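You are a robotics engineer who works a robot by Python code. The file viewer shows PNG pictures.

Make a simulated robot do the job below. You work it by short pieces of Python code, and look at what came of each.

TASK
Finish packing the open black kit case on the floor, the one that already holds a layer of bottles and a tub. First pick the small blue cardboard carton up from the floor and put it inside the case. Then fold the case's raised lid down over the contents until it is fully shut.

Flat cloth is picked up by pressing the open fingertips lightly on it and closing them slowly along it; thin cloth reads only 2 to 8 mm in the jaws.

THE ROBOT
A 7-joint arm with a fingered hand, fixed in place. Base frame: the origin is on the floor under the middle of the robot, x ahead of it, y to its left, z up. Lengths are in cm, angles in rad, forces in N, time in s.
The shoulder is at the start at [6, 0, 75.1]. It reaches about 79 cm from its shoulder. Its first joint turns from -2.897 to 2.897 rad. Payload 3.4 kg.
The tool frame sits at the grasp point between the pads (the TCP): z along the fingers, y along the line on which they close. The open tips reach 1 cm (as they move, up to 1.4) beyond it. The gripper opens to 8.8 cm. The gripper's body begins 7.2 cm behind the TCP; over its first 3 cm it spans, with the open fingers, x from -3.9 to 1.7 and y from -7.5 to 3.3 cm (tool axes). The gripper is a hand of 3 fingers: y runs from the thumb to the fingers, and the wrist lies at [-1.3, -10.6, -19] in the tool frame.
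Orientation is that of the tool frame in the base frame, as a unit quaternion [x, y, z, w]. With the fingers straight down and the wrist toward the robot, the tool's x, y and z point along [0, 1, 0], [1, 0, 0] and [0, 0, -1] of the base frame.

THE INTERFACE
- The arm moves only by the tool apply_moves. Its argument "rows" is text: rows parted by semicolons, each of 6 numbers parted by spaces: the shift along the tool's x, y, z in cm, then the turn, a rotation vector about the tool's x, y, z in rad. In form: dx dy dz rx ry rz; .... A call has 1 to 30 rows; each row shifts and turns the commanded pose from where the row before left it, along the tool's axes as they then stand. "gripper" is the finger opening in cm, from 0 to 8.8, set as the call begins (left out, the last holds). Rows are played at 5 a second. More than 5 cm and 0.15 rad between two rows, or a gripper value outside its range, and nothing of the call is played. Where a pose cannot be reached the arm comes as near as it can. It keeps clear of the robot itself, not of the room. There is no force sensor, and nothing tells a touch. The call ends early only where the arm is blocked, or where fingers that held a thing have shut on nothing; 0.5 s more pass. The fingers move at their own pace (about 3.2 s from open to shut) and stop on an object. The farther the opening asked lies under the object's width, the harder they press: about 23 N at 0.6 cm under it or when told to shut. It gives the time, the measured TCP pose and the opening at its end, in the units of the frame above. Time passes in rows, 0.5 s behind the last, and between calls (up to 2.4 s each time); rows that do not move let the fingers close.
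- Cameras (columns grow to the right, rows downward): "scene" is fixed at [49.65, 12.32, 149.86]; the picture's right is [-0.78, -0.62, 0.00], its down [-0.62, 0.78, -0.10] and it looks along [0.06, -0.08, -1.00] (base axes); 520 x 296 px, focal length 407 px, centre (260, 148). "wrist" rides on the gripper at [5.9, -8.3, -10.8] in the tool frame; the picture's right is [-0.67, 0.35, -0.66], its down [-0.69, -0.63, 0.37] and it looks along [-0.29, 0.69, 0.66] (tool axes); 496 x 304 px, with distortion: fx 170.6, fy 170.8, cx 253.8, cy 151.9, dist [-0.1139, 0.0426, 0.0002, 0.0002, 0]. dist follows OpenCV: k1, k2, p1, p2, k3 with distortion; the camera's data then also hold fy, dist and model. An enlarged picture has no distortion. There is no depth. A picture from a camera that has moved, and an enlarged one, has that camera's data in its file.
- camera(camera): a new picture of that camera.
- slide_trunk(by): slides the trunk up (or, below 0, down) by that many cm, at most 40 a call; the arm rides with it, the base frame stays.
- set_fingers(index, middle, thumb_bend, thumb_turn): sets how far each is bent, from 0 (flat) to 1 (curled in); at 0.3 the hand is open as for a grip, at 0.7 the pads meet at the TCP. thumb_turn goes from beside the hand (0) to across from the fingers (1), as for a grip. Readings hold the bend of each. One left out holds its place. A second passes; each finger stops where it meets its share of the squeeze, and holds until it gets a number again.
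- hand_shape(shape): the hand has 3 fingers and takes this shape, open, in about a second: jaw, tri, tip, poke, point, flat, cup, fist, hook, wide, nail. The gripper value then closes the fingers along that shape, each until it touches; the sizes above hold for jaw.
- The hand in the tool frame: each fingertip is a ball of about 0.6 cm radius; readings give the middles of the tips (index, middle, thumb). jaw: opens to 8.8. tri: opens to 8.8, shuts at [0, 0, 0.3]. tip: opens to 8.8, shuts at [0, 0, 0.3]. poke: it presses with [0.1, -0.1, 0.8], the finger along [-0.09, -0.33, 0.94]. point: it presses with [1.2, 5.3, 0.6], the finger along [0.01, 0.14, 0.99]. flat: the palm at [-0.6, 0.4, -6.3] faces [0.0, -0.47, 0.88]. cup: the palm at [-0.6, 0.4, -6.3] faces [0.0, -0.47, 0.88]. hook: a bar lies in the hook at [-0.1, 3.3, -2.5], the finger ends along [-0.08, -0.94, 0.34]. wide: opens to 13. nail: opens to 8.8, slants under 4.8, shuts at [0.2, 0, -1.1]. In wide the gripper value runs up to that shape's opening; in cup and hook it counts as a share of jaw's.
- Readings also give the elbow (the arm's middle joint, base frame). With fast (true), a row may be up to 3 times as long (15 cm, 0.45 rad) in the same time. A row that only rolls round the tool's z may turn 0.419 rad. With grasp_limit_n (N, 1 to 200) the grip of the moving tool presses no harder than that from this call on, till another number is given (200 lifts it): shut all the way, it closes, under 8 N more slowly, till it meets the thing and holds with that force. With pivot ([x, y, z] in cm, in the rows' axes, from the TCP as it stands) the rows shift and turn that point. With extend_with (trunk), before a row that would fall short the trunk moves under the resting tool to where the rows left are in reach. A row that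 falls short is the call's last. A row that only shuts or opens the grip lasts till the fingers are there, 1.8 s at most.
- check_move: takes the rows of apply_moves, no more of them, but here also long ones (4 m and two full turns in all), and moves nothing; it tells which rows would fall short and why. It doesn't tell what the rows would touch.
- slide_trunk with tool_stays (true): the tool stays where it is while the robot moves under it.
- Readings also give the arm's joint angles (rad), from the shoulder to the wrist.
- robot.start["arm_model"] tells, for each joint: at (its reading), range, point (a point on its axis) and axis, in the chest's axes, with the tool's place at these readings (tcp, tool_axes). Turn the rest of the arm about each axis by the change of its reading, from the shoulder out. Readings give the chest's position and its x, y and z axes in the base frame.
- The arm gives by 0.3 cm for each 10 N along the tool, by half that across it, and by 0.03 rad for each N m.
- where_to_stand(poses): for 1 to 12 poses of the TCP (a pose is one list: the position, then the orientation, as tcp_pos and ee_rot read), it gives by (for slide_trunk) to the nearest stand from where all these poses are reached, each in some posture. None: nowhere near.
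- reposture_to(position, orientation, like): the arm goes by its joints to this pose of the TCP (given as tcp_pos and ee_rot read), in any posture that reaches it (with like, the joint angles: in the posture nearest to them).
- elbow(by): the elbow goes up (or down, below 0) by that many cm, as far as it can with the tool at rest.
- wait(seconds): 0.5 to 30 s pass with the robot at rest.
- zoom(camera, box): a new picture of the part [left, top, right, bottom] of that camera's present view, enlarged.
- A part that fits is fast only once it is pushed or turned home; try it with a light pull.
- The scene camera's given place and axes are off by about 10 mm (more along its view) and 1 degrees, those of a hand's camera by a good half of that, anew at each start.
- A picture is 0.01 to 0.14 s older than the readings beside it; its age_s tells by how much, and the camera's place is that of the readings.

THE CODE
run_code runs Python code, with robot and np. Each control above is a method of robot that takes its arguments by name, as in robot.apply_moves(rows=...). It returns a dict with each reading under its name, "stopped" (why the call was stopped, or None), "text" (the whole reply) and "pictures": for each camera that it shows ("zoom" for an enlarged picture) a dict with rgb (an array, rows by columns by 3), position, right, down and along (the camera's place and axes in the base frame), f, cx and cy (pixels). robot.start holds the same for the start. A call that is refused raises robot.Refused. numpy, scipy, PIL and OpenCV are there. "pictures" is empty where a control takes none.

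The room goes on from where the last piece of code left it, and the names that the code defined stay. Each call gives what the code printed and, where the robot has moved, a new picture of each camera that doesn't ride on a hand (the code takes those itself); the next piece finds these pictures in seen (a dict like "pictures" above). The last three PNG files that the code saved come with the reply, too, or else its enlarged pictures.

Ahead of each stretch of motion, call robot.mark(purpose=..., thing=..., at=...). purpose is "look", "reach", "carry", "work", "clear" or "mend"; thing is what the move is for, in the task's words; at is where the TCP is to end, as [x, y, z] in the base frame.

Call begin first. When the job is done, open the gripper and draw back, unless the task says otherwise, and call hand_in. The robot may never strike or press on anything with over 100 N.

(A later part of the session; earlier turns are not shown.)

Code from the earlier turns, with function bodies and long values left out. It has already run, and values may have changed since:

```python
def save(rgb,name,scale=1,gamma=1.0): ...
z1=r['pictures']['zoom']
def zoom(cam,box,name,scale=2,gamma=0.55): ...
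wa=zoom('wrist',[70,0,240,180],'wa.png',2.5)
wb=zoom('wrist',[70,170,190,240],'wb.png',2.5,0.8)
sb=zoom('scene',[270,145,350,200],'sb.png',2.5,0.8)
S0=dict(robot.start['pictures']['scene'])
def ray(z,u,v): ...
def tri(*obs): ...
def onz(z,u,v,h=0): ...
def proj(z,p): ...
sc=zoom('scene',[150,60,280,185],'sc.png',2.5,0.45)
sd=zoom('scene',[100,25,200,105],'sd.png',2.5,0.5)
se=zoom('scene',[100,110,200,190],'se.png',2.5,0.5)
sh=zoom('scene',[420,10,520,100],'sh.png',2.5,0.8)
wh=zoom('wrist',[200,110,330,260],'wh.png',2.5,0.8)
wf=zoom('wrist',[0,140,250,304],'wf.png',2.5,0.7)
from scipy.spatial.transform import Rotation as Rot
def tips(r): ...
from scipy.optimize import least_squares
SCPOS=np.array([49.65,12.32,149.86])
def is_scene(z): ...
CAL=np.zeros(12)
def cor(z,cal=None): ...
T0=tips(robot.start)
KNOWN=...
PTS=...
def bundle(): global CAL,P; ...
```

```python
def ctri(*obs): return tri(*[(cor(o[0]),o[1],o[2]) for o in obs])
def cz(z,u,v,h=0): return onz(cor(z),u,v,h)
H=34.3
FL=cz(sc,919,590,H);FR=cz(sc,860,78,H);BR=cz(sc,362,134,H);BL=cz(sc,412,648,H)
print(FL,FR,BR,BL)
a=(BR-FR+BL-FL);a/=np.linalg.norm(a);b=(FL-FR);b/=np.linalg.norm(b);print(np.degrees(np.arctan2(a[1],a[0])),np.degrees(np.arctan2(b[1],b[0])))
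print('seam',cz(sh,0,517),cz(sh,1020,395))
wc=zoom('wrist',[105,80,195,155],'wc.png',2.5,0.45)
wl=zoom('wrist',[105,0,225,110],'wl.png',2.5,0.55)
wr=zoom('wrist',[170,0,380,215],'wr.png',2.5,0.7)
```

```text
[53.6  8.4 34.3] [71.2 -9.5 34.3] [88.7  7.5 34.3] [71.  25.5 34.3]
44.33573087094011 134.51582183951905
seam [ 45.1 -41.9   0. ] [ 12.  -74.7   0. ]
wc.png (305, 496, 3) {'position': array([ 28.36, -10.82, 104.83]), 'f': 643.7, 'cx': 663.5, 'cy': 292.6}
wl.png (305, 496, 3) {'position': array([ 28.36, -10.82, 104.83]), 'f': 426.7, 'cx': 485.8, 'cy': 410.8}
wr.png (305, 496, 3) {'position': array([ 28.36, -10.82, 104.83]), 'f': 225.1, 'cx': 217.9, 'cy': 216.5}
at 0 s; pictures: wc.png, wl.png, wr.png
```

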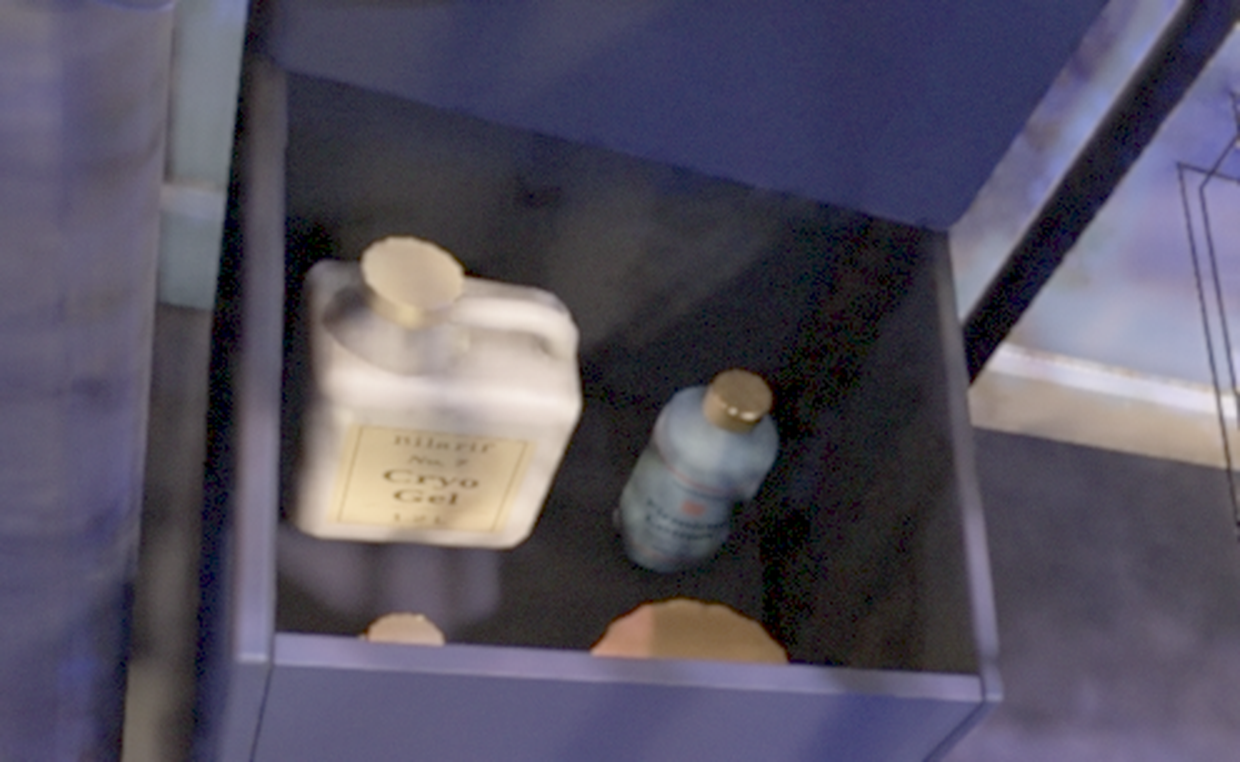

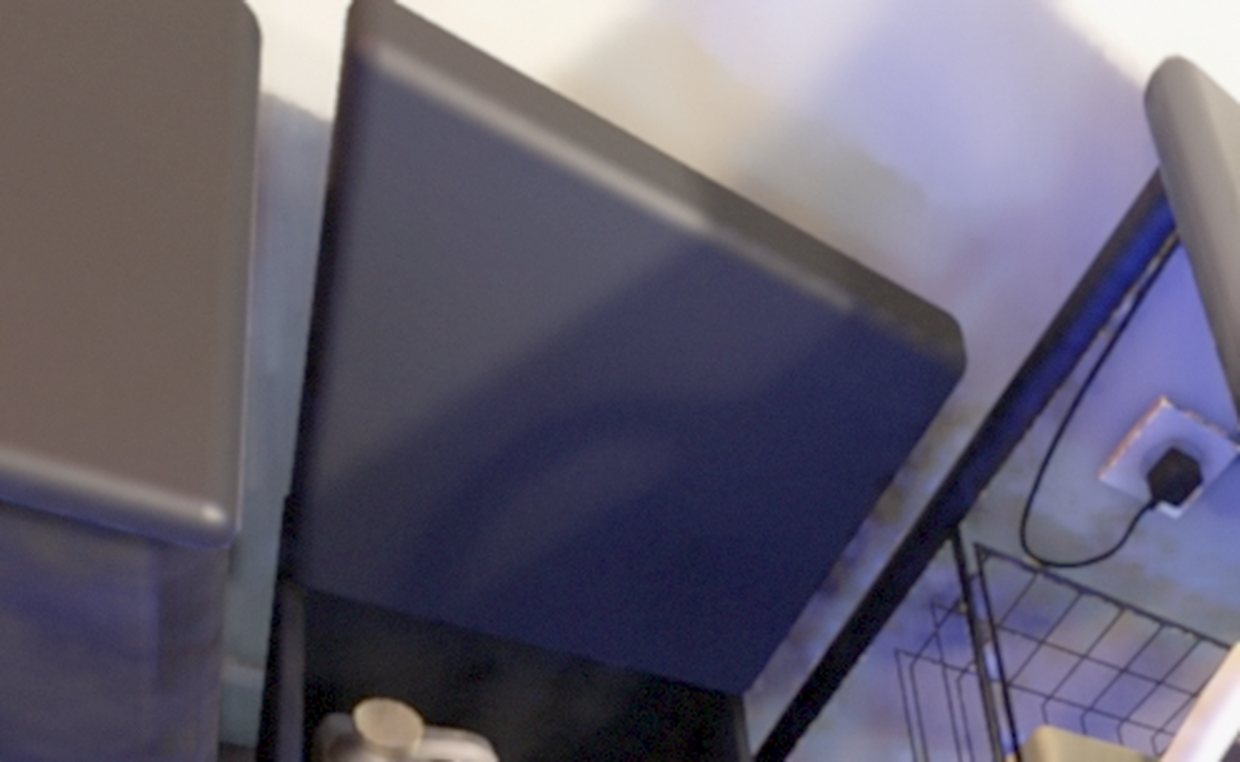

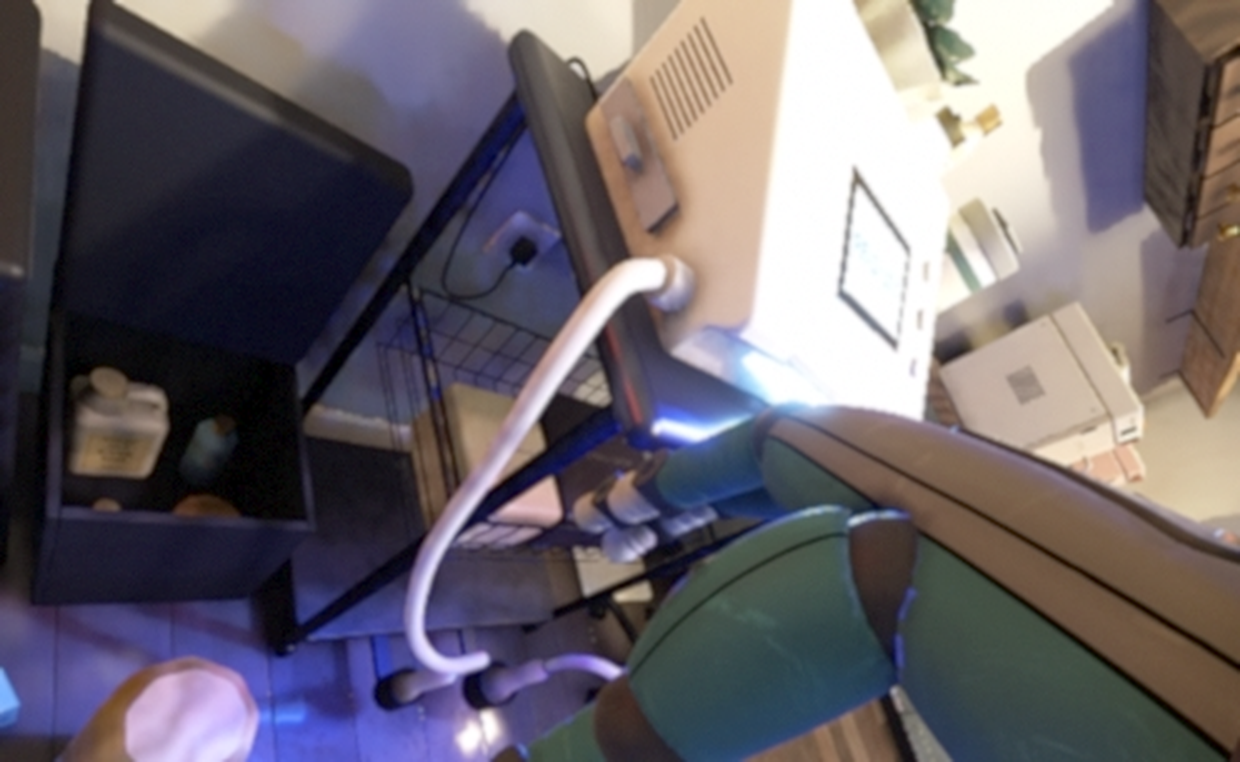

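```python
th=np.radians(44.5); A=np.array([np.cos(th),np.sin(th),0]); B=np.array([-np.sin(th),np.cos(th),0]); Z=np.array([0,0,1.]); O=np.array([62.4,-0.55,0])
def C(p): p=np.array(p,float)-O; return np.array([p@A,p@B,p[2]]).round(2)
def W(a,b,z): return O+a*A+b*B+z*Z
def onplane(z,u,v,n,d):
    o,dd=ray(cor(z),u,v); t=(d-(o-O)@n)/(dd@n); return C(o+t*dd)
print('rim',[C(p) for p in (FL,FR,BR,BL)])
print('rim outer',C(cz(sc,945,610,H)),C(cz(sc,880,55,H)),'back left outer',C(cz(se,630,600,H)))
print('floor front', C(cz(wa,428,717)),C(cz(wa,690,710)), C(cz(sc,945,637)))
print('inner floor right wall edge', onplane(sc,380,275,B,-12.55),onplane(sc,870,222,B,-12.55))
print('jug bottom front', C(ctri((sc,600,610),(wc,305,533))[0]), C(ctri((sc,580,462),(wc,520,545))[0]))
for h in (1.2,4,8):
    print(h,'jug',C(cz(sc,600,610,h)),C(cz(sc,580,462,h)),C(cz(wc,315,538,h)),C(cz(wc,515,548,h)))
    print('  blue base',C(cz(sc,520,335,h)),C(cz(sc,570,335,h)),C(cz(sc,525,385,h)),C(cz(wc,670,571,h)))
    print('  small base',C(cz(sc,787,537,h)),C(cz(sc,827,537,h)))
    print('  tub base',C(cz(sc,770,408,h)),C(cz(sc,838,345,h)))
print('tub top back edge',ctri((sc,666,308),(wc,683,599)),C(ctri((sc,666,308),(wc,683,599))[0]))
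print('small cap back edge',C(ctri((sc,747,522),(wc,405,613))[0]))
for h in (10,12,14,16):
    print(h,'tub top',C(cz(sc,750,304,h)),C(cz(sc,666,308,h)),C(cz(sc,755,389,h)),C(cz(wc,683,599,h)),'small',C(cz(sc,772,520,h)),C(cz(sc,747,522,h)),C(cz(wc,405,613,h)))
print('jug cap',C(P['jug']),'blue',C(P['blue']),'cab',C(P['cab']),'vase',C(P['vase']),'carton',C([39.1,1.4,0]),'shoulder',C([6,0,75]))
print('lid shadow pt',ctri((sd,480,415),(wl,705,225)),C(ctri((sd,480,415),(wl,705,225))[0]))
print('lid left hi',ctri((se,550,500),(wl,380,50)),C(ctri((se,550,500),(wl,380,50))[0]))
print('lid bottom right',ctri((sd,793,505),(wl,742,696)),C(ctri((sd,793,505),(wl,742,696))[0]))
for h in (65,67,69):
    print(h,'lid back edge',C(cz(sd,303,170,h)),C(cz(se,398,510,h)),C(cz(wl,400,3,h)),C(cz(wl,950,315,h)))
print('wall floor',C(cz(wc,160,305)),C(cz(wc,1000,375)),C(cz(sd,705,200)))
```

```text
rim [array([-0.  , 12.55, 34.3 ]), array([  0.  , -12.55,  34.3 ]), array([ 24.4 , -12.69,  34.3 ]), array([24.39, 12.55, 34.3 ])]
rim outer [-1.14 13.67 34.3 ] [ -1.12 -13.55  34.3 ] back left outer [32.09 13.26 34.3 ]
floor front [-0.15 13.4   0.  ] [  0.03 -15.66   0.  ] [-1.21 13.6   0.  ]
inner floor right wall edge [ 30.97 -12.55   2.53] [  0.48 -12.55   1.56]
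jug bottom front [19.4   9.75  3.7 ] [19.55  0.49  4.6 ]
1.2 jug [19.75  9.54  1.2 ] [20.04  0.28  1.2 ] [20.46  9.12  1.2 ] [2.104e+01 1.000e-02 1.200e+00]
  blue base [22.95 -8.04  1.2 ] [19.83 -7.64  1.2 ] [22.92 -4.93  1.2 ] [20.54 -7.92  1.2 ]
  small base [7.83 6.4  1.2 ] [5.28 6.66 1.2 ]
  tub base [ 7.97 -1.73  1.2 ] [ 3.33 -5.17  1.2 ]
4 jug [19.4   9.75  4.  ] [19.69  0.63  4.  ] [18.98  9.32  4.  ] [19.62  0.56  4.  ]
  blue base [22.45 -7.55  4.  ] [19.47 -7.15  4.  ] [22.49 -4.51  4.  ] [19.12 -7.22  4.  ]
  small base [7.61 6.61 4.  ] [5.21 6.87 4.  ]
  tub base [ 7.83 -1.31  4.  ] [ 3.26 -4.67  4.  ]
8 jug [18.83 10.03  8.  ] [19.12  1.19  8.  ] [16.99  9.59  8.  ] [17.56  1.18  8.  ]
  blue base [21.87 -6.85  8.  ] [18.9  -6.45  8.  ] [21.85 -3.73  8.  ] [17.13 -6.25  8.  ]
  small base [7.4  6.96 8.  ] [5.06 7.29 8.  ]
  tub base [ 7.54 -0.75  8.  ] [ 3.18 -4.04  8.  ]
tub top back edge (array([75.5,  4. , 13.8]), array([0.4, 0.4])) [12.53 -5.94 13.8 ]
small cap back edge [ 9.03  6.76 16.9 ]
10 tub top [ 8.01 -6.68 10.  ] [12.9  -6.99 10.  ] [ 8.18 -1.66 10.  ] [14.37 -6.34 10.  ] small [ 8.04  6.05 10.  ] [ 9.53  5.99 10.  ] [12.22  6.15 10.  ]
12 tub top [ 7.8  -6.33 12.  ] [12.68 -6.64 12.  ] [ 8.04 -1.38 12.  ] [13.45 -5.86 12.  ] small [ 7.97  6.26 12.  ] [ 9.39  6.27 12.  ] [11.29  6.36 12.  ]
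14 tub top [ 7.72 -5.98 14.  ] [12.47 -6.29 14.  ] [ 7.96 -1.03 14.  ] [12.46 -5.44 14.  ] small [ 7.76  6.47 14.  ] [ 9.24  6.41 14.  ] [10.37  6.56 14.  ]
16 tub top [ 7.58 -5.56 16.  ] [12.32 -5.87 16.  ] [ 7.82 -0.74 16.  ] [11.53 -4.96 16.  ] small [ 7.68  6.68 16.  ] [ 9.03  6.62 16.  ] [ 9.45  6.76 16.  ]
jug cap [23.15  7.46 24.48] blue [22.38 -7.36 20.27] cab [ 2.43 16.59 64.82] vase [-25.99   5.84  53.28] carton [-15.25  17.72   0.  ] shoulder [-39.84  39.92  75.  ]
lid shadow pt (array([80.9, 14. , 69.8]), array([3.35, 3.35])) [23.39 -2.59 69.8 ]
lid left hi (array([70.4, 25.3, 68.9]), array([0.01, 0.01])) [23.82 12.83 68.9 ]
lid bottom right (array([89.1,  7.2, 34.9]), array([0.15, 0.15])) [ 24.48 -13.19  34.9 ]
65 lid back edge [ 28.44 -13.86  65.  ] [28.35 12.3  65.  ] [33.73 11.64 65.  ] [ 33.69 -16.08  65.  ]
67 lid back edge [ 27.73 -13.02  67.  ] [27.72 12.51 67.  ] [30.41 11.97 67.  ] [ 30.28 -14.41  67.  ]
69 lid back edge [ 27.01 -12.32  69.  ] [27.01 12.65 69.  ] [27.08 12.15 69.  ] [ 27.02 -12.74  69.  ]
wall floor [34.33 15.82  0.  ] [ 40.54 -30.8   -0.  ] [ 34.37 -36.51   0.  ]
at 0 s; pictures: none, as the robot has not moved
```

```python
AM=robot.start['arm_model']; q0=np.array(AM['at']); RNG=np.array(AM['range']); JP=np.array(AM['point']); JA=np.array(AM['axis']); JA/=np.linalg.norm(JA,axis=1)[:,None]
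def fk(q,zc):
    R=np.eye(3);t=np.array([0,0,zc],float);pts=[];axs=[]
    for i in range(7):
        pts.append(R@JP[i]+t);axs.append(R@JA[i])
        Ri=Rot.from_rotvec(JA[i]*(q[i]-q0[i])).as_matrix()
        t=t+R@(JP[i]-Ri@JP[i]);R=R@Ri
    return R@np.array(AM['tcp'])+t,R@np.array(AM['tool_axes']).T,np.array(pts),np.array(axs)
for q4 in (0.035,0.1,0.2,0.3,0.4,0.5,0.6,0.8):
    q=q0.copy();q[3]=q4;p,R,pts,_=fk(q,0);print(q4,np.linalg.norm(pts[5]-pts[1]))
R0=np.array([[0,1,0],[1,0,0],[0,0,-1.]]).T
def ori(yaw,tilt=0,roll=0):
    # yaw of tool y (deg, base), tilt: fingers swing forward
    return (Rot.from_euler('z',yaw,degrees=True)*Rot.from_euler('y',-tilt,degrees=True)*Rot.from_euler('x',roll,degrees=True)).as_matrix()@R0
WR=np.array([-1.3,-10.6,-19])
def pose(p,R): return list(map(float,np.round(p,2)))+list(map(float,Rot.from_matrix(R).as_quat()))
for name,p,R in [('grasp',[39.1,1.4,12.2],ori(-24,0)),('grasp5',[39.1,1.4,12.2],ori(-24,5)),('grasp10',[39.1,1.4,12.2],ori(-24,10)),('grasp-10',[39.1,1.4,12.2],ori(-24,-10)),('grasp-114',[39.1,1.4,12.2],ori(-114,0)),
   ('tub',W(8,-5.5,26.2),ori(-12,0)),('tub5',W(8,-5.5,26.2),ori(-12,5)),('tub over',W(8,-5.5,50),ori(-12,0)),('tub over5',W(8,-5.5,50),ori(-12,5)),('floor',W(15,5,13.7),ori(10,0))]:
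    w=np.array(p)+R@WR
    print(name,w.round(1),np.linalg.norm(w-[6.05,0,52.7]).round(1),robot.where_to_stand(poses=[pose(p,R)])['text'])
print('base dots',ctri((S0,1200,532),(wf,317,664)),ctri((S0,1243,546),(wf,293,724)))
print('base corner',ctri((S0,1143,460),(wf,505,572)))
sv=zoom('scene',[295,85,440,280],'sv.png',2.5,0.6)
```

```text
0.035 57.215843568059825
0.1 57.376289156727594
0.2 57.50565598146777
0.3 57.49236790330536
0.4 57.33645888528573
0.5 57.03832746793696
0.6 56.59873601721188
0.8 55.300032418200445
grasp [28.9  4.5 31.2] 31.7 by: -10.0
grasp5 [27.4  5.2 30.2] 31.5 by: -10.0
grasp10 [26.   5.8 29.1] 31.5 by: -10.0
grasp-10 [32.   3.1 32.8] 32.9 by: -10.0
grasp-114 [42.2 11.6 31.2] 43.7 by: -20.0
tub [61.3  2.1 45.2] 55.8 by: None
tub5 [59.7  2.4 44.2] 54.4 by: None
tub over [61.3  2.1 69. ] 57.7 by: None
tub over5 [59.7  2.4 68. ] 55.9 by: 0.0
floor [59.4 10.4 32.7] 57.9 by: None
base dots (array([ 17.5, -13.5,  26.2]), array([0.13, 0.13])) (array([ 15.3, -14.3,  30.9]), array([0.6, 0.6]))
base corner (array([ 23.6, -19.6,  10.4]), array([0.01, 0.01]))
sv.png (296, 520, 3) {'position': array([ 49.65,  12.32, 149.86]), 'f': 617.2, 'cx': 125.3, 'cy': 95.6}
at 0 s; pictures: scene, sv.png
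```

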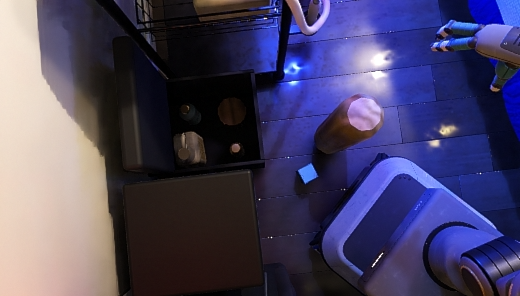

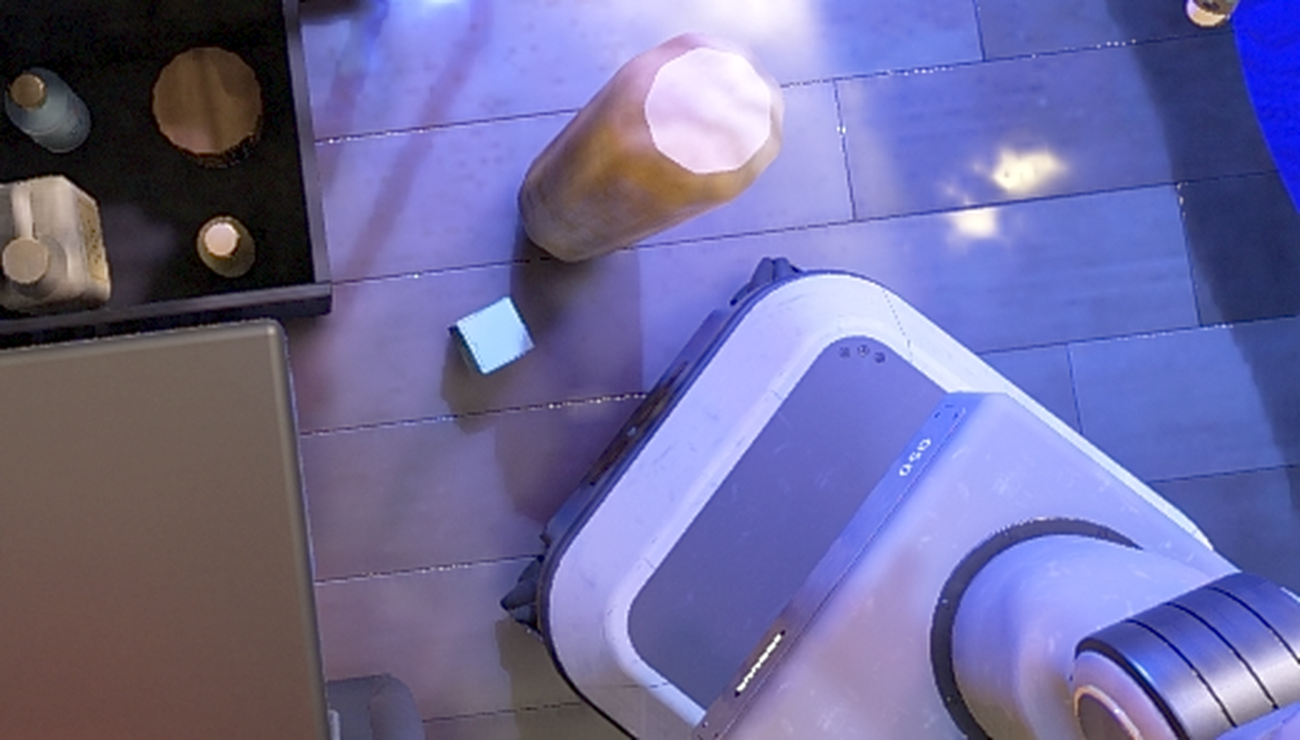

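```python
cur=robot.start
def PR(r): return np.array(r['tcp_pos'],float),Rot.from_quat(r['ee_rot']).as_matrix()
CP,CR=PR(cur)
def rows_of(poses,p=None,R=None):
    p=CP if p is None else p; R=CR if R is None else R; out=[]
    for p2,R2 in poses:
        d=R.T@(np.array(p2)-p); rv=Rot.from_matrix(R.T@R2).as_rotvec()
        out.append(' '.join('%.4f'%x for x in list(d)+list(rv))); p,R=np.array(p2,float),R2
    return '; '.join(out)
def ik(p,R,zc,qs,w=0.02):
    def res(q):
        pp,RR,_,_=fk(q,zc); return np.r_[pp-p,30*Rot.from_matrix(R.T@RR).as_rotvec(),w*(q-qs)]
    o=least_squares(res,np.clip(qs,RNG[:,0]+1e-4,RNG[:,1]-1e-4),bounds=(RNG[:,0],RNG[:,1])); return o.x,np.linalg.norm(o.fun[:6])
for t in (0,5,10):
    p,R=W(8,-5.5,26.2),ori(-12,t)
    q,e=ik(p,R,52.7,np.array([0,1.4,0,0.6,0,0.5,0]));print(q.round(2),e,fk(q,52.7)[2][3].round(1))
    print(robot.check_move(rows=rows_of([(p,R)]))['text'])
for z in (26,30,34,38,42,46):
    for t in (0,10,20):
        print(z,t,robot.where_to_stand(poses=[pose(W(8,-5.5,z),ori(-12,t))])['text'],end=' | ')
    print()
print(robot.check_move(rows=rows_of([([39.1,1.4,60],ori(-24,0)),([39.1,1.4,34.6],ori(-24,0))]))['text'])
print(robot.check_move(rows=rows_of([([45,1.4,72.4],ori(-24,0)),(W(8,-5.5,26.2+22.4),ori(-12,0))]))['text'])
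```

```text
[-0.12  1.32 -0.21  0.73 -0.01  0.48  0.34] 2.0319507913425866e-05 [32.   2.3 56. ]
would fall short: row 1 (row 1: the arm is stretched; short by 7.1 cm and 0.017 rad; the last pose is in reach with the trunk moved by -15.0 cm; with extend_with the robot looks for a place from which the rows are in reach)
fingertips at the last pose, as now bent (base frame): [[76.9, 0.5, 25.8], [76.7, -0.9, 25.7], [67.1, 2.1, 25.9]]
[-0.19  1.26 -0.3   0.9   0.05  0.3   0.36] 3.317555046019058e-05 [31.6  3.7 57.6]
would fall short: row 1 (row 1: the arm is stretched; short by 5.9 cm and 0.017 rad; the last pose is in reach with the trunk moved by -15.0 cm; with extend_with the robot looks for a place from which the rows are in reach)
fingertips at the last pose, as now bent (base frame): [[76.9, 0.5, 26.2], [76.7, -0.9, 26.1], [67.1, 2.0, 25.5]]
[-0.26  1.23 -0.39  1.03  0.15  0.15  0.35] 4.076730601016781e-05 [31.1  5.3 58.4]
would fall short: row 1 (row 1: the arm is stretched; short by 5.5 cm and 0.017 rad; the last pose is in reach with the trunk moved by -10.0 cm; with extend_with the robot looks for a place from which the rows are in reach)
fingertips at the last pose, as now bent (base frame): [[76.8, 0.5, 26.7], [76.6, -0.9, 26.6], [67.2, 2.0, 25.1]]
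26 0 by: None | 26 10 by: -20.0 | 26 20 by: -20.0 | 
30 0 by: None | 30 10 by: -20.0 | 30 20 by: -20.0 | 
34 0 by: None | 34 10 by: -20.0 | 34 20 by: -20.0 | 
38 0 by: None | 38 10 by: -20.0 | 38 20 by: -20.0 | 
42 0 by: None | 42 10 by: -10.0 | 42 20 by: -20.0 | 
46 0 by: None | 46 10 by: -10.0 | 46 20 by: -10.0 | 
every row is in reach
fingertips at the last pose, as now bent (base frame): [[43.8, -0.2, 34.3], [43.3, -1.6, 34.2], [34.5, 3.3, 34.4]]
every row is in reach
fingertips at the last pose, as now bent (base frame): [[76.9, 0.5, 48.2], [76.7, -0.9, 48.1], [67.1, 2.1, 48.3]]
at 0 s; pictures: scene
```

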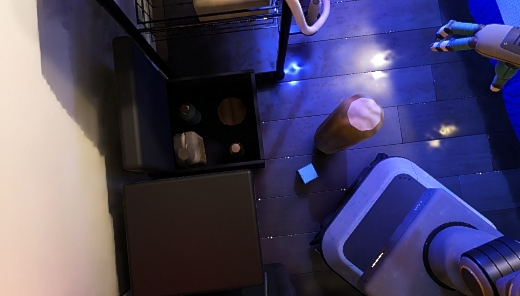

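```python
from scipy.interpolate import PchipInterpolator, CubicSpline
def path(way,step=4.0,rstep=0.12,ease=(2,3),p0=None,R0_=None):
    p0=CP if p0 is None else p0; Rs=CR if R0_ is None else R0_
    Ps=np.array([p0]+[np.array(w[0],float) for w in way]); RV=np.array([np.zeros(3)]+[Rot.from_matrix(w[1]@Rs.T).as_rotvec() for w in way])
    d=np.maximum(np.linalg.norm(np.diff(Ps,axis=0),axis=1)/step,np.linalg.norm(np.diff(RV,axis=0),axis=1)/rstep)
    s=np.r_[0,np.cumsum(d)]; f=PchipInterpolator(s,np.c_[Ps,RV]); u=np.linspace(0,s[-1],600); X=f(u)
    L=np.r_[0,np.cumsum(np.maximum(np.linalg.norm(np.diff(X[:,:3],axis=0),axis=1)/step,np.linalg.norm(np.diff(X[:,3:],axis=0),axis=1)/rstep))]
    n=1
    while True:
        v=np.array([min(1,(i+1)/(ease[0]+1),(n-i)/(ease[1]+1)) for i in range(n)])
        if v.sum()>=L[-1]: break
        n+=1
    Y=f(np.interp(np.cumsum(v)/v.sum()*L[-1],L,u))
    return [(y[:3],Rot.from_rotvec(y[3:]).as_matrix()@Rs) for y in Y]
def show(r):
    global cur
    cur=r; p,R=PR(r)
    print('stopped',r['stopped'],'t',r['clock'],'tcp',r['tcp_pos'],'case',C(p),'w',r['width'],'q',r['joint angles'],'elbow',r['elbow'],'chest',r['chest position'],'err',(p-CP).round(2),Rot.from_matrix(R@CR.T).as_rotvec().round(3),'tips',r['fingertips'],'bend',r['bend'])
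def go(poses,**k):
    global CP,CR
    r=robot.apply_moves(rows=rows_of(poses),**k); CP,CR=np.array(poses[-1][0],float),poses[-1][1]; show(r)
    if r['stopped']: print(r['text'])
    return r
def sim(poses,zc,q):
    q=np.array(q)
    for p,R in poses:
        q,e=ik(p,R,zc,q); pts=fk(q,zc)[2]; print(np.round(p,1),q.round(2),round(e,2),'el',pts[3].round(0),'wr',pts[5].round(0))
    return q
cc=np.mean([P['c%d'%i] for i in (1,2,3,4)],axis=0); print(cc)
ps=path([([38.6,-1,66],ori(-16)),([39.1,2.2,54],ori(-24)),([39.1,1.8,40],ori(-24))],p0=CP-[0,0,18])
q=sim(ps,57.1,q0)
q=sim(path([([39.1,1.4,12.3],ori(-24))],p0=ps[-1][0],R0_=ps[-1][1]),57.1,q)
```

```text
[39.10630163  1.39932139 13.68876649]
[ 36.8 -15.5  75.8] [ 0.5  -0.25 -0.14  1.55  0.34  1.31 -0.63] 0.0 el [ 3.  1. 83.] wr [ 26. -17.  95.]
[ 37.1 -13.   75. ] [ 0.5  -0.31 -0.06  1.63  0.3   1.26 -0.52] 0.0 el [ 2.  2. 83.] wr [ 26. -14.  94.]
[37.5 -9.3 73.5] [ 0.51 -0.39  0.05  1.75  0.24  1.18 -0.36] 0.0 el [ 0.  3. 82.] wr [27. -9. 92.]
[37.9 -6.  71.4] [ 0.52 -0.46  0.17  1.86  0.2   1.1  -0.21] 0.0 el [-1.  5. 82.] wr [27. -5. 90.]
[38.3 -3.  68.8] [ 0.54 -0.51  0.29  1.97  0.18  1.02 -0.05] 0.0 el [-2.  6. 81.] wr [28. -2. 88.]
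[38.6 -0.7 65.5] [ 0.57 -0.55  0.41  2.08  0.16  0.93  0.09] 0.0 el [-2.  7. 81.] wr [28.  1. 84.]
[38.9  0.8 61.8] [ 0.61 -0.57  0.53  2.18  0.14  0.83  0.22] 0.0 el [-2.  8. 81.] wr [28.  3. 81.]
[39.   1.8 57.9] [ 0.66 -0.57  0.65  2.28  0.13  0.73  0.34] 0.0 el [-2.  9. 81.] wr [29.  5. 77.]
[39.1  2.2 54. ] [ 0.7  -0.55  0.75  2.37  0.12  0.61  0.42] 0.0 el [-1.  9. 81.] wr [29.  5. 73.]
[39.1  2.2 50. ] [ 0.77 -0.5   0.87  2.45  0.1   0.46  0.48] 0.0 el [ 0.  9. 81.] wr [29.  5. 69.]
[39.1  2.1 46. ] [ 0.92 -0.44  1.06  2.51  0.08  0.31  0.55] 0.0 el [ 3.  9. 81.] wr [29.  5. 65.]
[39.1  2.  43. ] [ 1.12 -0.41  1.29  2.54  0.07  0.19  0.6 ] 0.0 el [ 5. 10. 81.] wr [29.  5. 62.]
[39.1  1.9 41. ] [ 1.29 -0.41  1.47  2.55  0.08  0.11  0.62] 0.0 el [ 7. 11. 81.] wr [29.  5. 60.]
[39.1  1.8 40. ] [ 1.39 -0.41  1.57  2.56  0.09  0.06  0.62] 0.0 el [ 8. 11. 81.] wr [29.  5. 59.]
[39.1  1.8 38.8] [ 1.5  -0.42  1.69  2.56  0.1   0.01  0.63] 0.0 el [ 9. 11. 81.] wr [29.  5. 58.]
[39.1  1.7 36.3] [ 1.72 -0.46  1.93  2.56  0.11 -0.08  0.67] 0.0 el [11. 12. 80.] wr [29.  5. 55.]
[39.1  1.7 32.6] [ 1.96 -0.57  2.2   2.54  0.09 -0.22  0.76] 0.0 el [15. 14. 78.] wr [29.  5. 52.]
[39.1  1.6 28.9] [ 2.1  -0.72  2.37  2.49  0.09 -0.33  0.85] 0.0 el [18. 15. 75.] wr [29.  5. 48.]
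[39.1  1.6 25.2] [ 2.17 -0.88  2.48  2.43  0.12 -0.42  0.9 ] 0.0 el [20. 17. 72.] wr [29.  5. 44.]
[39.1  1.5 21.5] [ 2.22 -1.03  2.56  2.35  0.16 -0.49  0.94] 0.0 el [22. 18. 68.] wr [29.  5. 41.]
[39.1  1.5 17.8] [ 2.18 -1.22  2.57  2.26  0.13 -0.53  1.11] 0.0 el [22. 20. 63.] wr [29.  5. 37.]
[39.1  1.4 15.1] [ 2.14 -1.36  2.57  2.18  0.13 -0.54  1.23] 0.0 el [22. 21. 60.] wr [29.  5. 34.]
[39.1  1.4 13.2] [ 2.11 -1.45  2.57  2.12  0.13 -0.53  1.29] 0.0 el [21. 21. 57.] wr [29.  5. 32.]
[39.1  1.4 12.3] [ 2.12 -1.47  2.57  2.1   0.11 -0.52  1.31] 0.57 el [21. 21. 57.] wr [29.  5. 32.]
at 0 s; pictures: none, as the robot has not moved
```

```python
ps=path([([46,-10,83],ori(-8)),([47,-1,66],ori(-19)),([45,1.6,54],ori(-24)),([39.1,1.4,38],ori(-24))])
print(len(ps));q=sim(ps,75.1,q0)
q=sim(path([([39.1,1.4,12.3],ori(-24))],p0=ps[-1][0]-[0,0,18],R0_=ps[-1][1]),57.1,q)
print(robot.check_move(rows=rows_of(ps))['text'])
print('hose',ctri((S0,925,95),(wf,1060,218)), 'trolley post',cz(sc,1025,100,3))
```

```text
19
[ 37.6 -16.3  93.4] [ 0.5  -0.21 -0.15  1.52  0.36  1.3  -0.65] 0.0 el [  4.   1. 101.] wr [ 27. -17. 112.]
[ 39.5 -15.3  91.9] [ 0.49 -0.2  -0.11  1.57  0.33  1.23 -0.59] 0.0 el [  4.   0. 101.] wr [ 29. -16. 111.]
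[ 42.2 -13.8  89.5] [ 0.46 -0.17 -0.04  1.63  0.29  1.11 -0.5 ] 0.0 el [  5.   0. 101.] wr [ 32. -14. 108.]
[ 44.5 -12.2  86.7] [ 0.44 -0.15  0.02  1.69  0.24  0.99 -0.39] 0.0 el [  6.   0. 101.] wr [ 34. -12. 106.]
[ 45.9 -10.3  83.5] [ 0.42 -0.14  0.08  1.79  0.18  0.87 -0.28] 0.0 el [  6.   0. 101.] wr [ 35. -10. 103.]
[46.3 -8.3 80.1] [ 0.41 -0.15  0.14  1.91  0.11  0.75 -0.14] 0.0 el [  6.   1. 101.] wr [36. -8. 99.]
[46.6 -6.2 76.8] [ 0.4  -0.15  0.21  2.01  0.02  0.63  0.02] 0.0 el [  6.   1. 101.] wr [36. -5. 96.]
[46.8 -4.2 73.3] [ 0.41 -0.12  0.3   2.09 -0.12  0.53  0.24] 0.0 el [  7.   1. 101.] wr [36. -3. 92.]
[47.  -2.5 69.8] [ 0.41 -0.07  0.38  2.16 -0.33  0.44  0.53] 0.0 el [  8.   1. 101.] wr [36. -1. 89.]
[47.  -1.  66.1] [ 0.36  0.01  0.4   2.21 -0.65  0.38  0.91] 0.0 el [ 10.   0. 101.] wr [37.  1. 85.]
[46.7  0.1 62.3] [ 0.26  0.1   0.36  2.25 -1.02  0.36  1.35] 0.0 el [ 12.  -0. 101.] wr [36.  3. 81.]
[46.   1.1 58.5] [ 0.18  0.2   0.32  2.29 -1.39  0.38  1.79] 0.0 el [ 15.  -0. 100.] wr [36.  4. 78.]
[45.2  1.6 54.7] [ 0.16  0.32  0.33  2.32 -1.72  0.42  2.16] 0.0 el [17. -1. 99.] wr [35.  5. 74.]
[44.2  1.6 50.9] [ 0.19  0.45  0.36  2.34 -2.01  0.5   2.43] 0.0 el [20. -1. 97.] wr [34.  5. 70.]
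[43.   1.6 47.1] [ 0.22  0.59  0.38  2.35 -2.21  0.61  2.62] 0.0 el [23. -2. 95.] wr [33.  5. 66.]
[41.6  1.5 43.4] [ 0.23  0.75  0.38  2.35 -2.37  0.73  2.74] 0.0 el [26. -3. 92.] wr [31.  5. 62.]
[40.4  1.5 40.7] [ 0.23  0.86  0.36  2.34 -2.46  0.81  2.81] 0.0 el [28. -4. 90.] wr [30.  5. 60.]
[39.5  1.4 38.9] [ 0.23  0.94  0.35  2.32 -2.51  0.87  2.85] 0.0 el [29. -4. 88.] wr [29.  5. 58.]
[39.1  1.4 38. ] [ 0.23  0.98  0.34  2.32 -2.54  0.89  2.87] 0.0 el [29. -4. 87.] wr [29.  5. 57.]
[39.1  1.4 19. ] [ 0.22  1.02  0.33  2.29 -2.56  0.91  2.88] 0.0 el [30. -4. 68.] wr [29.  5. 38.]
[39.1  1.4 16.9] [ 0.21  1.11  0.31  2.23 -2.59  0.93  2.9 ] 0.0 el [30. -4. 66.] wr [29.  5. 36.]
[39.1  1.4 14.6] [ 0.2   1.2   0.3   2.17 -2.62  0.95  2.91] 0.0 el [31. -4. 64.] wr [29.  5. 34.]
[39.1  1.4 13.1] [ 0.2   1.26  0.29  2.12 -2.64  0.96  2.92] 0.0 el [32. -4. 62.] wr [29.  5. 32.]
[39.1  1.4 12.3] [ 0.19  1.29  0.28  2.09 -2.65  0.96  2.92] 0.0 el [32. -4. 61.] wr [29.  5. 31.]
every row is in reach
fingertips at the last pose, as now bent (base frame): [[43.8, -0.2, 37.7], [43.3, -1.6, 37.6], [34.5, 3.3, 37.8]]
hose (array([ 65.2, -31.7,  38. ]), array([3.34, 3.34])) trolley post [ 68.5 -20.9   3. ]
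at 0 s; pictures: scene
```

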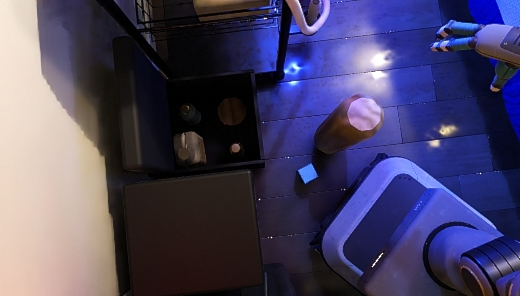

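```python
ps=path([([46,-7,84],ori(0)),([47.5,1.5,68],ori(0)),([45.5,2,55],ori(-3)),([39.1,1.4,38],ori(-24))])
print(len(ps));q=sim(ps,75.1,q0)
q=sim(path([([39.1,1.4,12.3],ori(-24))],p0=ps[-1][0]-[0,0,18],R0_=ps[-1][1]),57.1,q)
r=robot.check_move(rows=rows_of(ps+[([39.1,1.4,30],ori(-24))]));print({k:v for k,v in r.items() if k!='pictures'})
```

```text
20
[ 37.5 -16.1  93.6] [ 0.5  -0.21 -0.15  1.52  0.36  1.31 -0.66] 0.0 el [  4.   1. 101.] wr [ 27. -17. 113.]
[ 39.3 -14.6  92.5] [ 0.48 -0.21 -0.11  1.56  0.34  1.25 -0.61] 0.0 el [  4.   1. 101.] wr [ 29. -16. 111.]
[ 41.8 -12.5  90.5] [ 0.45 -0.19 -0.04  1.61  0.31  1.16 -0.54] 0.0 el [  5.   1. 101.] wr [ 31. -14. 109.]
[ 43.9 -10.3  88.2] [ 0.42 -0.17  0.02  1.67  0.28  1.06 -0.47] 0.0 el [  5.   0. 101.] wr [ 33. -12. 107.]
[45.5 -8.1 85.5] [ 0.4  -0.16  0.07  1.74  0.25  0.95 -0.4 ] 0.0 el [  5.   0. 101.] wr [ 35.  -9. 104.]
[46.3 -5.9 82.5] [ 0.37 -0.16  0.12  1.84  0.22  0.84 -0.34] 0.0 el [  5.   1. 101.] wr [ 36.  -7. 101.]
[46.8 -3.6 79.4] [ 0.35 -0.16  0.17  1.93  0.19  0.73 -0.27] 0.0 el [  6.   1. 101.] wr [36. -5. 98.]
[47.1 -1.5 76.2] [ 0.33 -0.14  0.22  2.01  0.16  0.62 -0.2 ] 0.0 el [  6.   1. 101.] wr [37. -3. 95.]
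[47.4  0.2 72.8] [ 0.32 -0.1   0.27  2.09  0.1   0.51 -0.11] 0.0 el [  7.   1. 101.] wr [37. -1. 92.]
[47.5  1.4 69.2] [ 0.3  -0.04  0.3   2.15  0.02  0.38 -0.02] 0.0 el [  9.   0. 101.] wr [37.  0. 88.]
[47.4  1.7 65.4] [ 0.28  0.04  0.3   2.21 -0.09  0.25  0.09] 0.0 el [ 10.  -0. 101.] wr [37.  0. 84.]
[46.8  1.9 61.6] [ 0.09  0.11  0.12  2.27 -0.31  0.12  0.34] 0.0 el [ 12.  -0. 101.] wr [36.  1. 81.]
[46.1  2.  57.8] [-0.32  0.21 -0.29  2.32 -0.23 -0.02  0.32] 0.0 el [ 15.   2. 100.] wr [35.  1. 77.]
[45.3  2.  54.1] [-0.41  0.33 -0.37  2.35 -0.14 -0.16  0.3 ] 0.0 el [17.  3. 99.] wr [35.  1. 73.]
[44.3  2.  50.4] [-0.46  0.46 -0.39  2.37 -0.04 -0.29  0.31] 0.0 el [20.  5. 97.] wr [34.  2. 69.]
[43.   1.9 46.7] [-0.5   0.6  -0.39  2.38  0.07 -0.4   0.34] 0.0 el [22.  7. 95.] wr [32.  2. 66.]
[41.6  1.7 43.2] [-0.53  0.75 -0.37  2.37  0.21 -0.5   0.38] 0.0 el [24.  9. 92.] wr [31.  3. 62.]
[40.4  1.6 40.6] [-0.56  0.86 -0.34  2.35  0.31 -0.55  0.42] 0.0 el [25. 11. 90.] wr [30.  4. 60.]
[39.5  1.5 38.9] [-0.57  0.93 -0.32  2.33  0.38 -0.58  0.45] 0.0 el [26. 11. 88.] wr [29.  4. 58.]
[39.1  1.4 38. ] [-0.57  0.96 -0.3   2.32  0.42 -0.6   0.47] 0.0 el [26. 12. 87.] wr [29.  5. 57.]
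[39.1  1.4 19. ] [-0.57  1.01 -0.29  2.29  0.42 -0.61  0.48] 0.0 el [27. 12. 68.] wr [29.  5. 38.]
[39.1  1.4 16.9] [-0.55  1.09 -0.27  2.23  0.42 -0.64  0.49] 0.0 el [28. 12. 66.] wr [29.  5. 36.]
[39.1  1.4 14.6] [-0.54  1.18 -0.25  2.17  0.43 -0.66  0.5 ] 0.0 el [28. 12. 64.] wr [29.  5. 34.]
[39.1  1.4 13.1] [-0.53  1.24 -0.24  2.12  0.44 -0.67  0.51] 0.0 el [29. 12. 62.] wr [29.  5. 32.]
[39.1  1.4 12.3] [-0.53  1.27 -0.24  2.09  0.45 -0.68  0.51] 0.0 el [29. 12. 62.] wr [29.  5. 31.]
{'stopped': None, 'text': 'every row is in reach\nfingertips at the last pose, as now bent (base frame): [[43.8, -0.2, 29.7], [43.3, -1.6, 29.6], [34.6, 3.3, 29.8]]', 'every row is in reach': '', 'fingertips at the last pose, as now bent (base frame)': [[43.8, -0.2, 29.7], [43.3, -1.6, 29.6], [34.6, 3.3, 29.8]]}
at 0 s; pictures: scene
```

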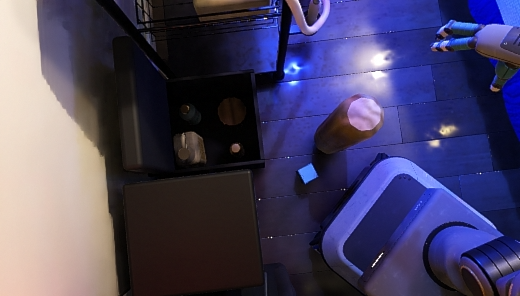

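```python
robot.mark(purpose='reach',thing='small blue cardboard carton',at=[39.1,1.4,12.2])
ps=path([([43.5,-6.5,83],ori(0)),([45,1.5,68],ori(0)),([43.5,2,53],ori(-4))])
r=go(ps)
W1=robot.camera(camera='wrist')['pictures']['wrist'];W1['scale']=2.5;save(W1['rgb'],'w1.png',2.5,0.55);R1=r
S1=robot.camera(camera='scene')['pictures']['scene'];S1['scale']=2.5;save(S1['rgb'],'s1.png',2.5,0.6)
```

```text
stopped None t 4.6 tcp [43.41, 2.01, 52.79] case [-11.75  15.14  52.79] w 8.77 q [-0.965, 0.496, -0.923, 2.419, -0.716, -0.316, 1.059] elbow [16.38, 10.04, 97.14] chest [0.05, 0.02, 75.09] err [-0.09  0.01 -0.21] [-0.004 -0.001 -0.001] tips [[0.5, 4.86, 0.23], [-0.91, 4.99, 0.22], [0.01, -5.02, 0.16]] bend [0.3, 0.3, 0.3, 0.97]
at 5 s; pictures: scene, w1.png, s1.png
```

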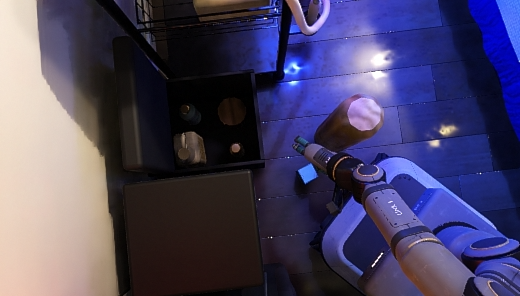

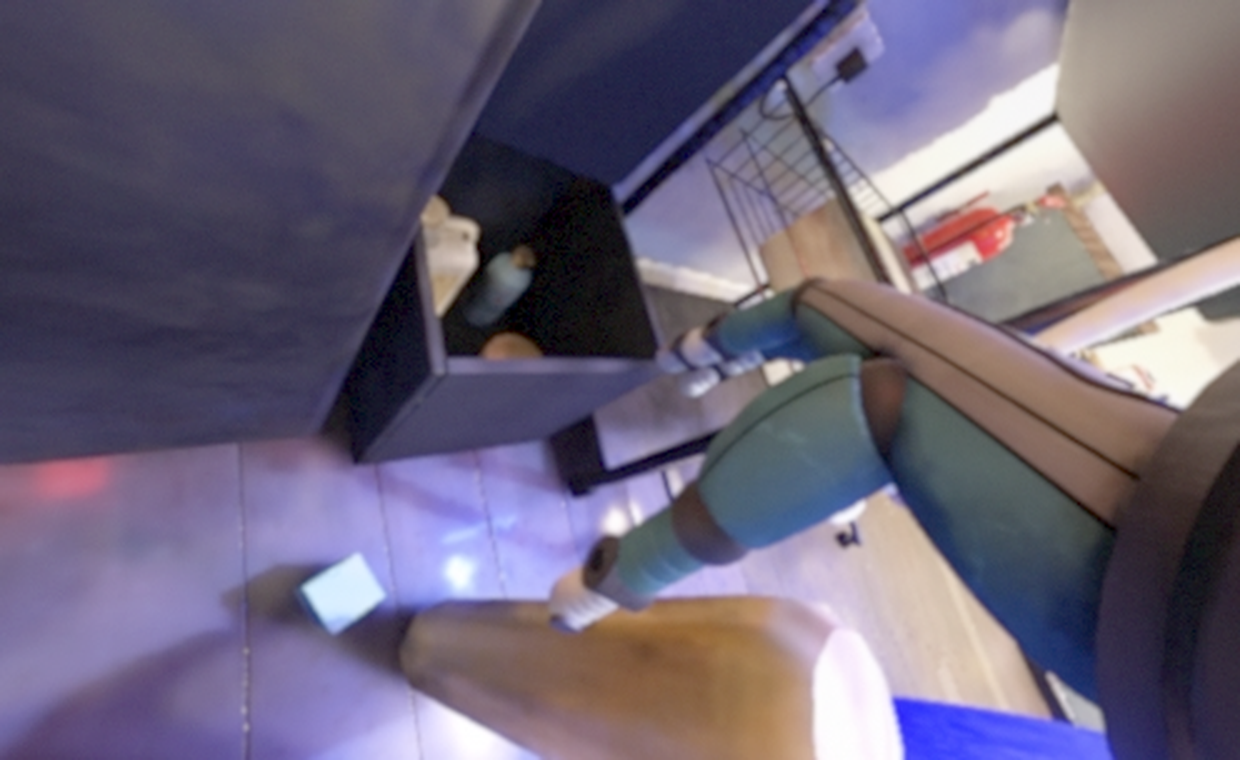

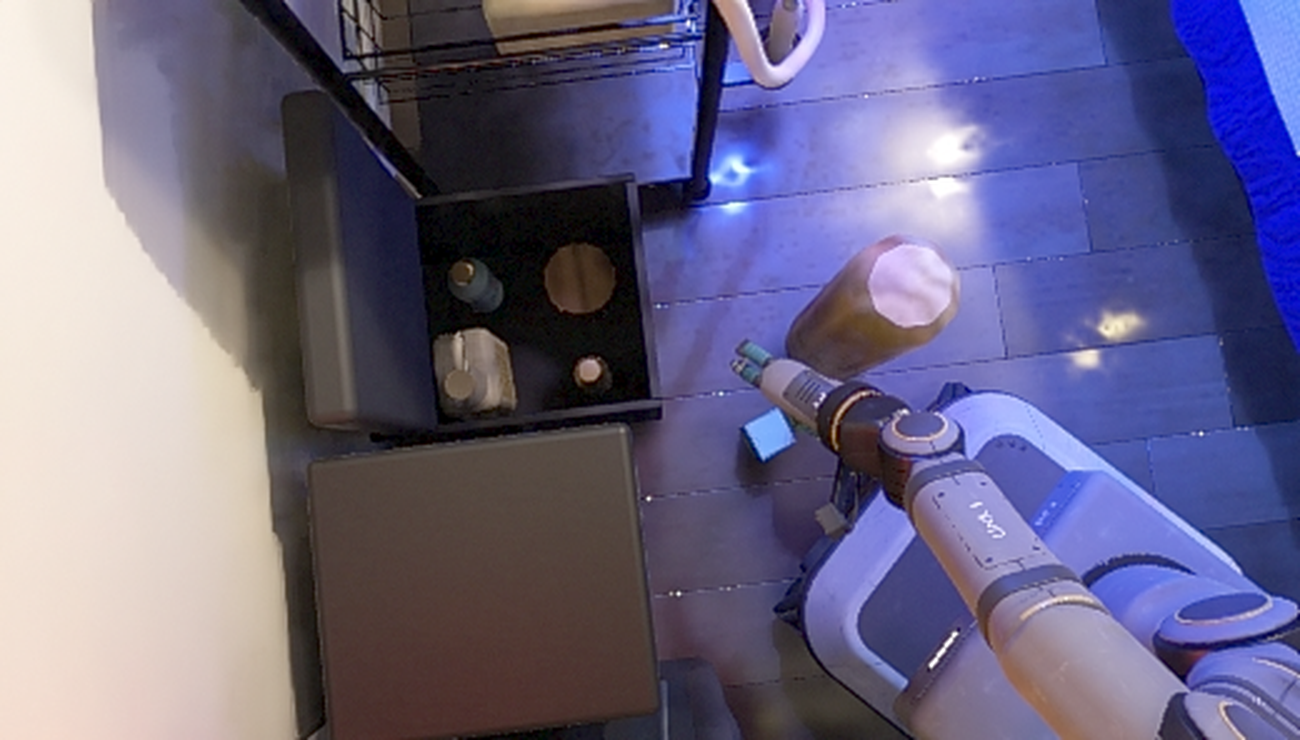

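```python
w1a=zoom('wrist',[105,210,175,265],'w1a.png',2.5,0.9)
w1b=zoom('wrist',[130,45,280,195],'w1b.png',2.5,0.45)
s1a=zoom('scene',[280,120,420,225],'s1a.png',2.5,0.5)
for i in (1,2,3,4): print(proj(cor(w1a),P['c%d'%i]))
for n in ('FLi','FRi','blue','jug'): print(n,proj(cor(w1b),P[n]))
```

```text
w1a.png (305, 496, 3) {'position': array([35.54,  8.58, 63.75]), 'f': 839.1, 'cx': 844.8, 'cy': -295.6}
w1b.png (305, 496, 3) {'position': array([35.54,  8.58, 63.75]), 'f': 323.7, 'cx': 348.8, 'cy': 218.6}
s1a.png (296, 520, 3) {'position': array([ 49.65,  12.32, 149.86]), 'f': 1146.3, 'cx': 6.3, 'cy': 78.9}
[694.7811814  170.65248299]
[836.050134   393.77564691]
[536.33611301 615.0759061 ]
[383.57228757 369.34191864]
FLi [517.95422401 506.76479673]
FRi [944.17503039 507.99057048]
blue [673.0789792  304.86958863]
jug [481.07168724 203.62294109]
at 5 s; pictures: w1a.png, w1b.png, s1a.png
```

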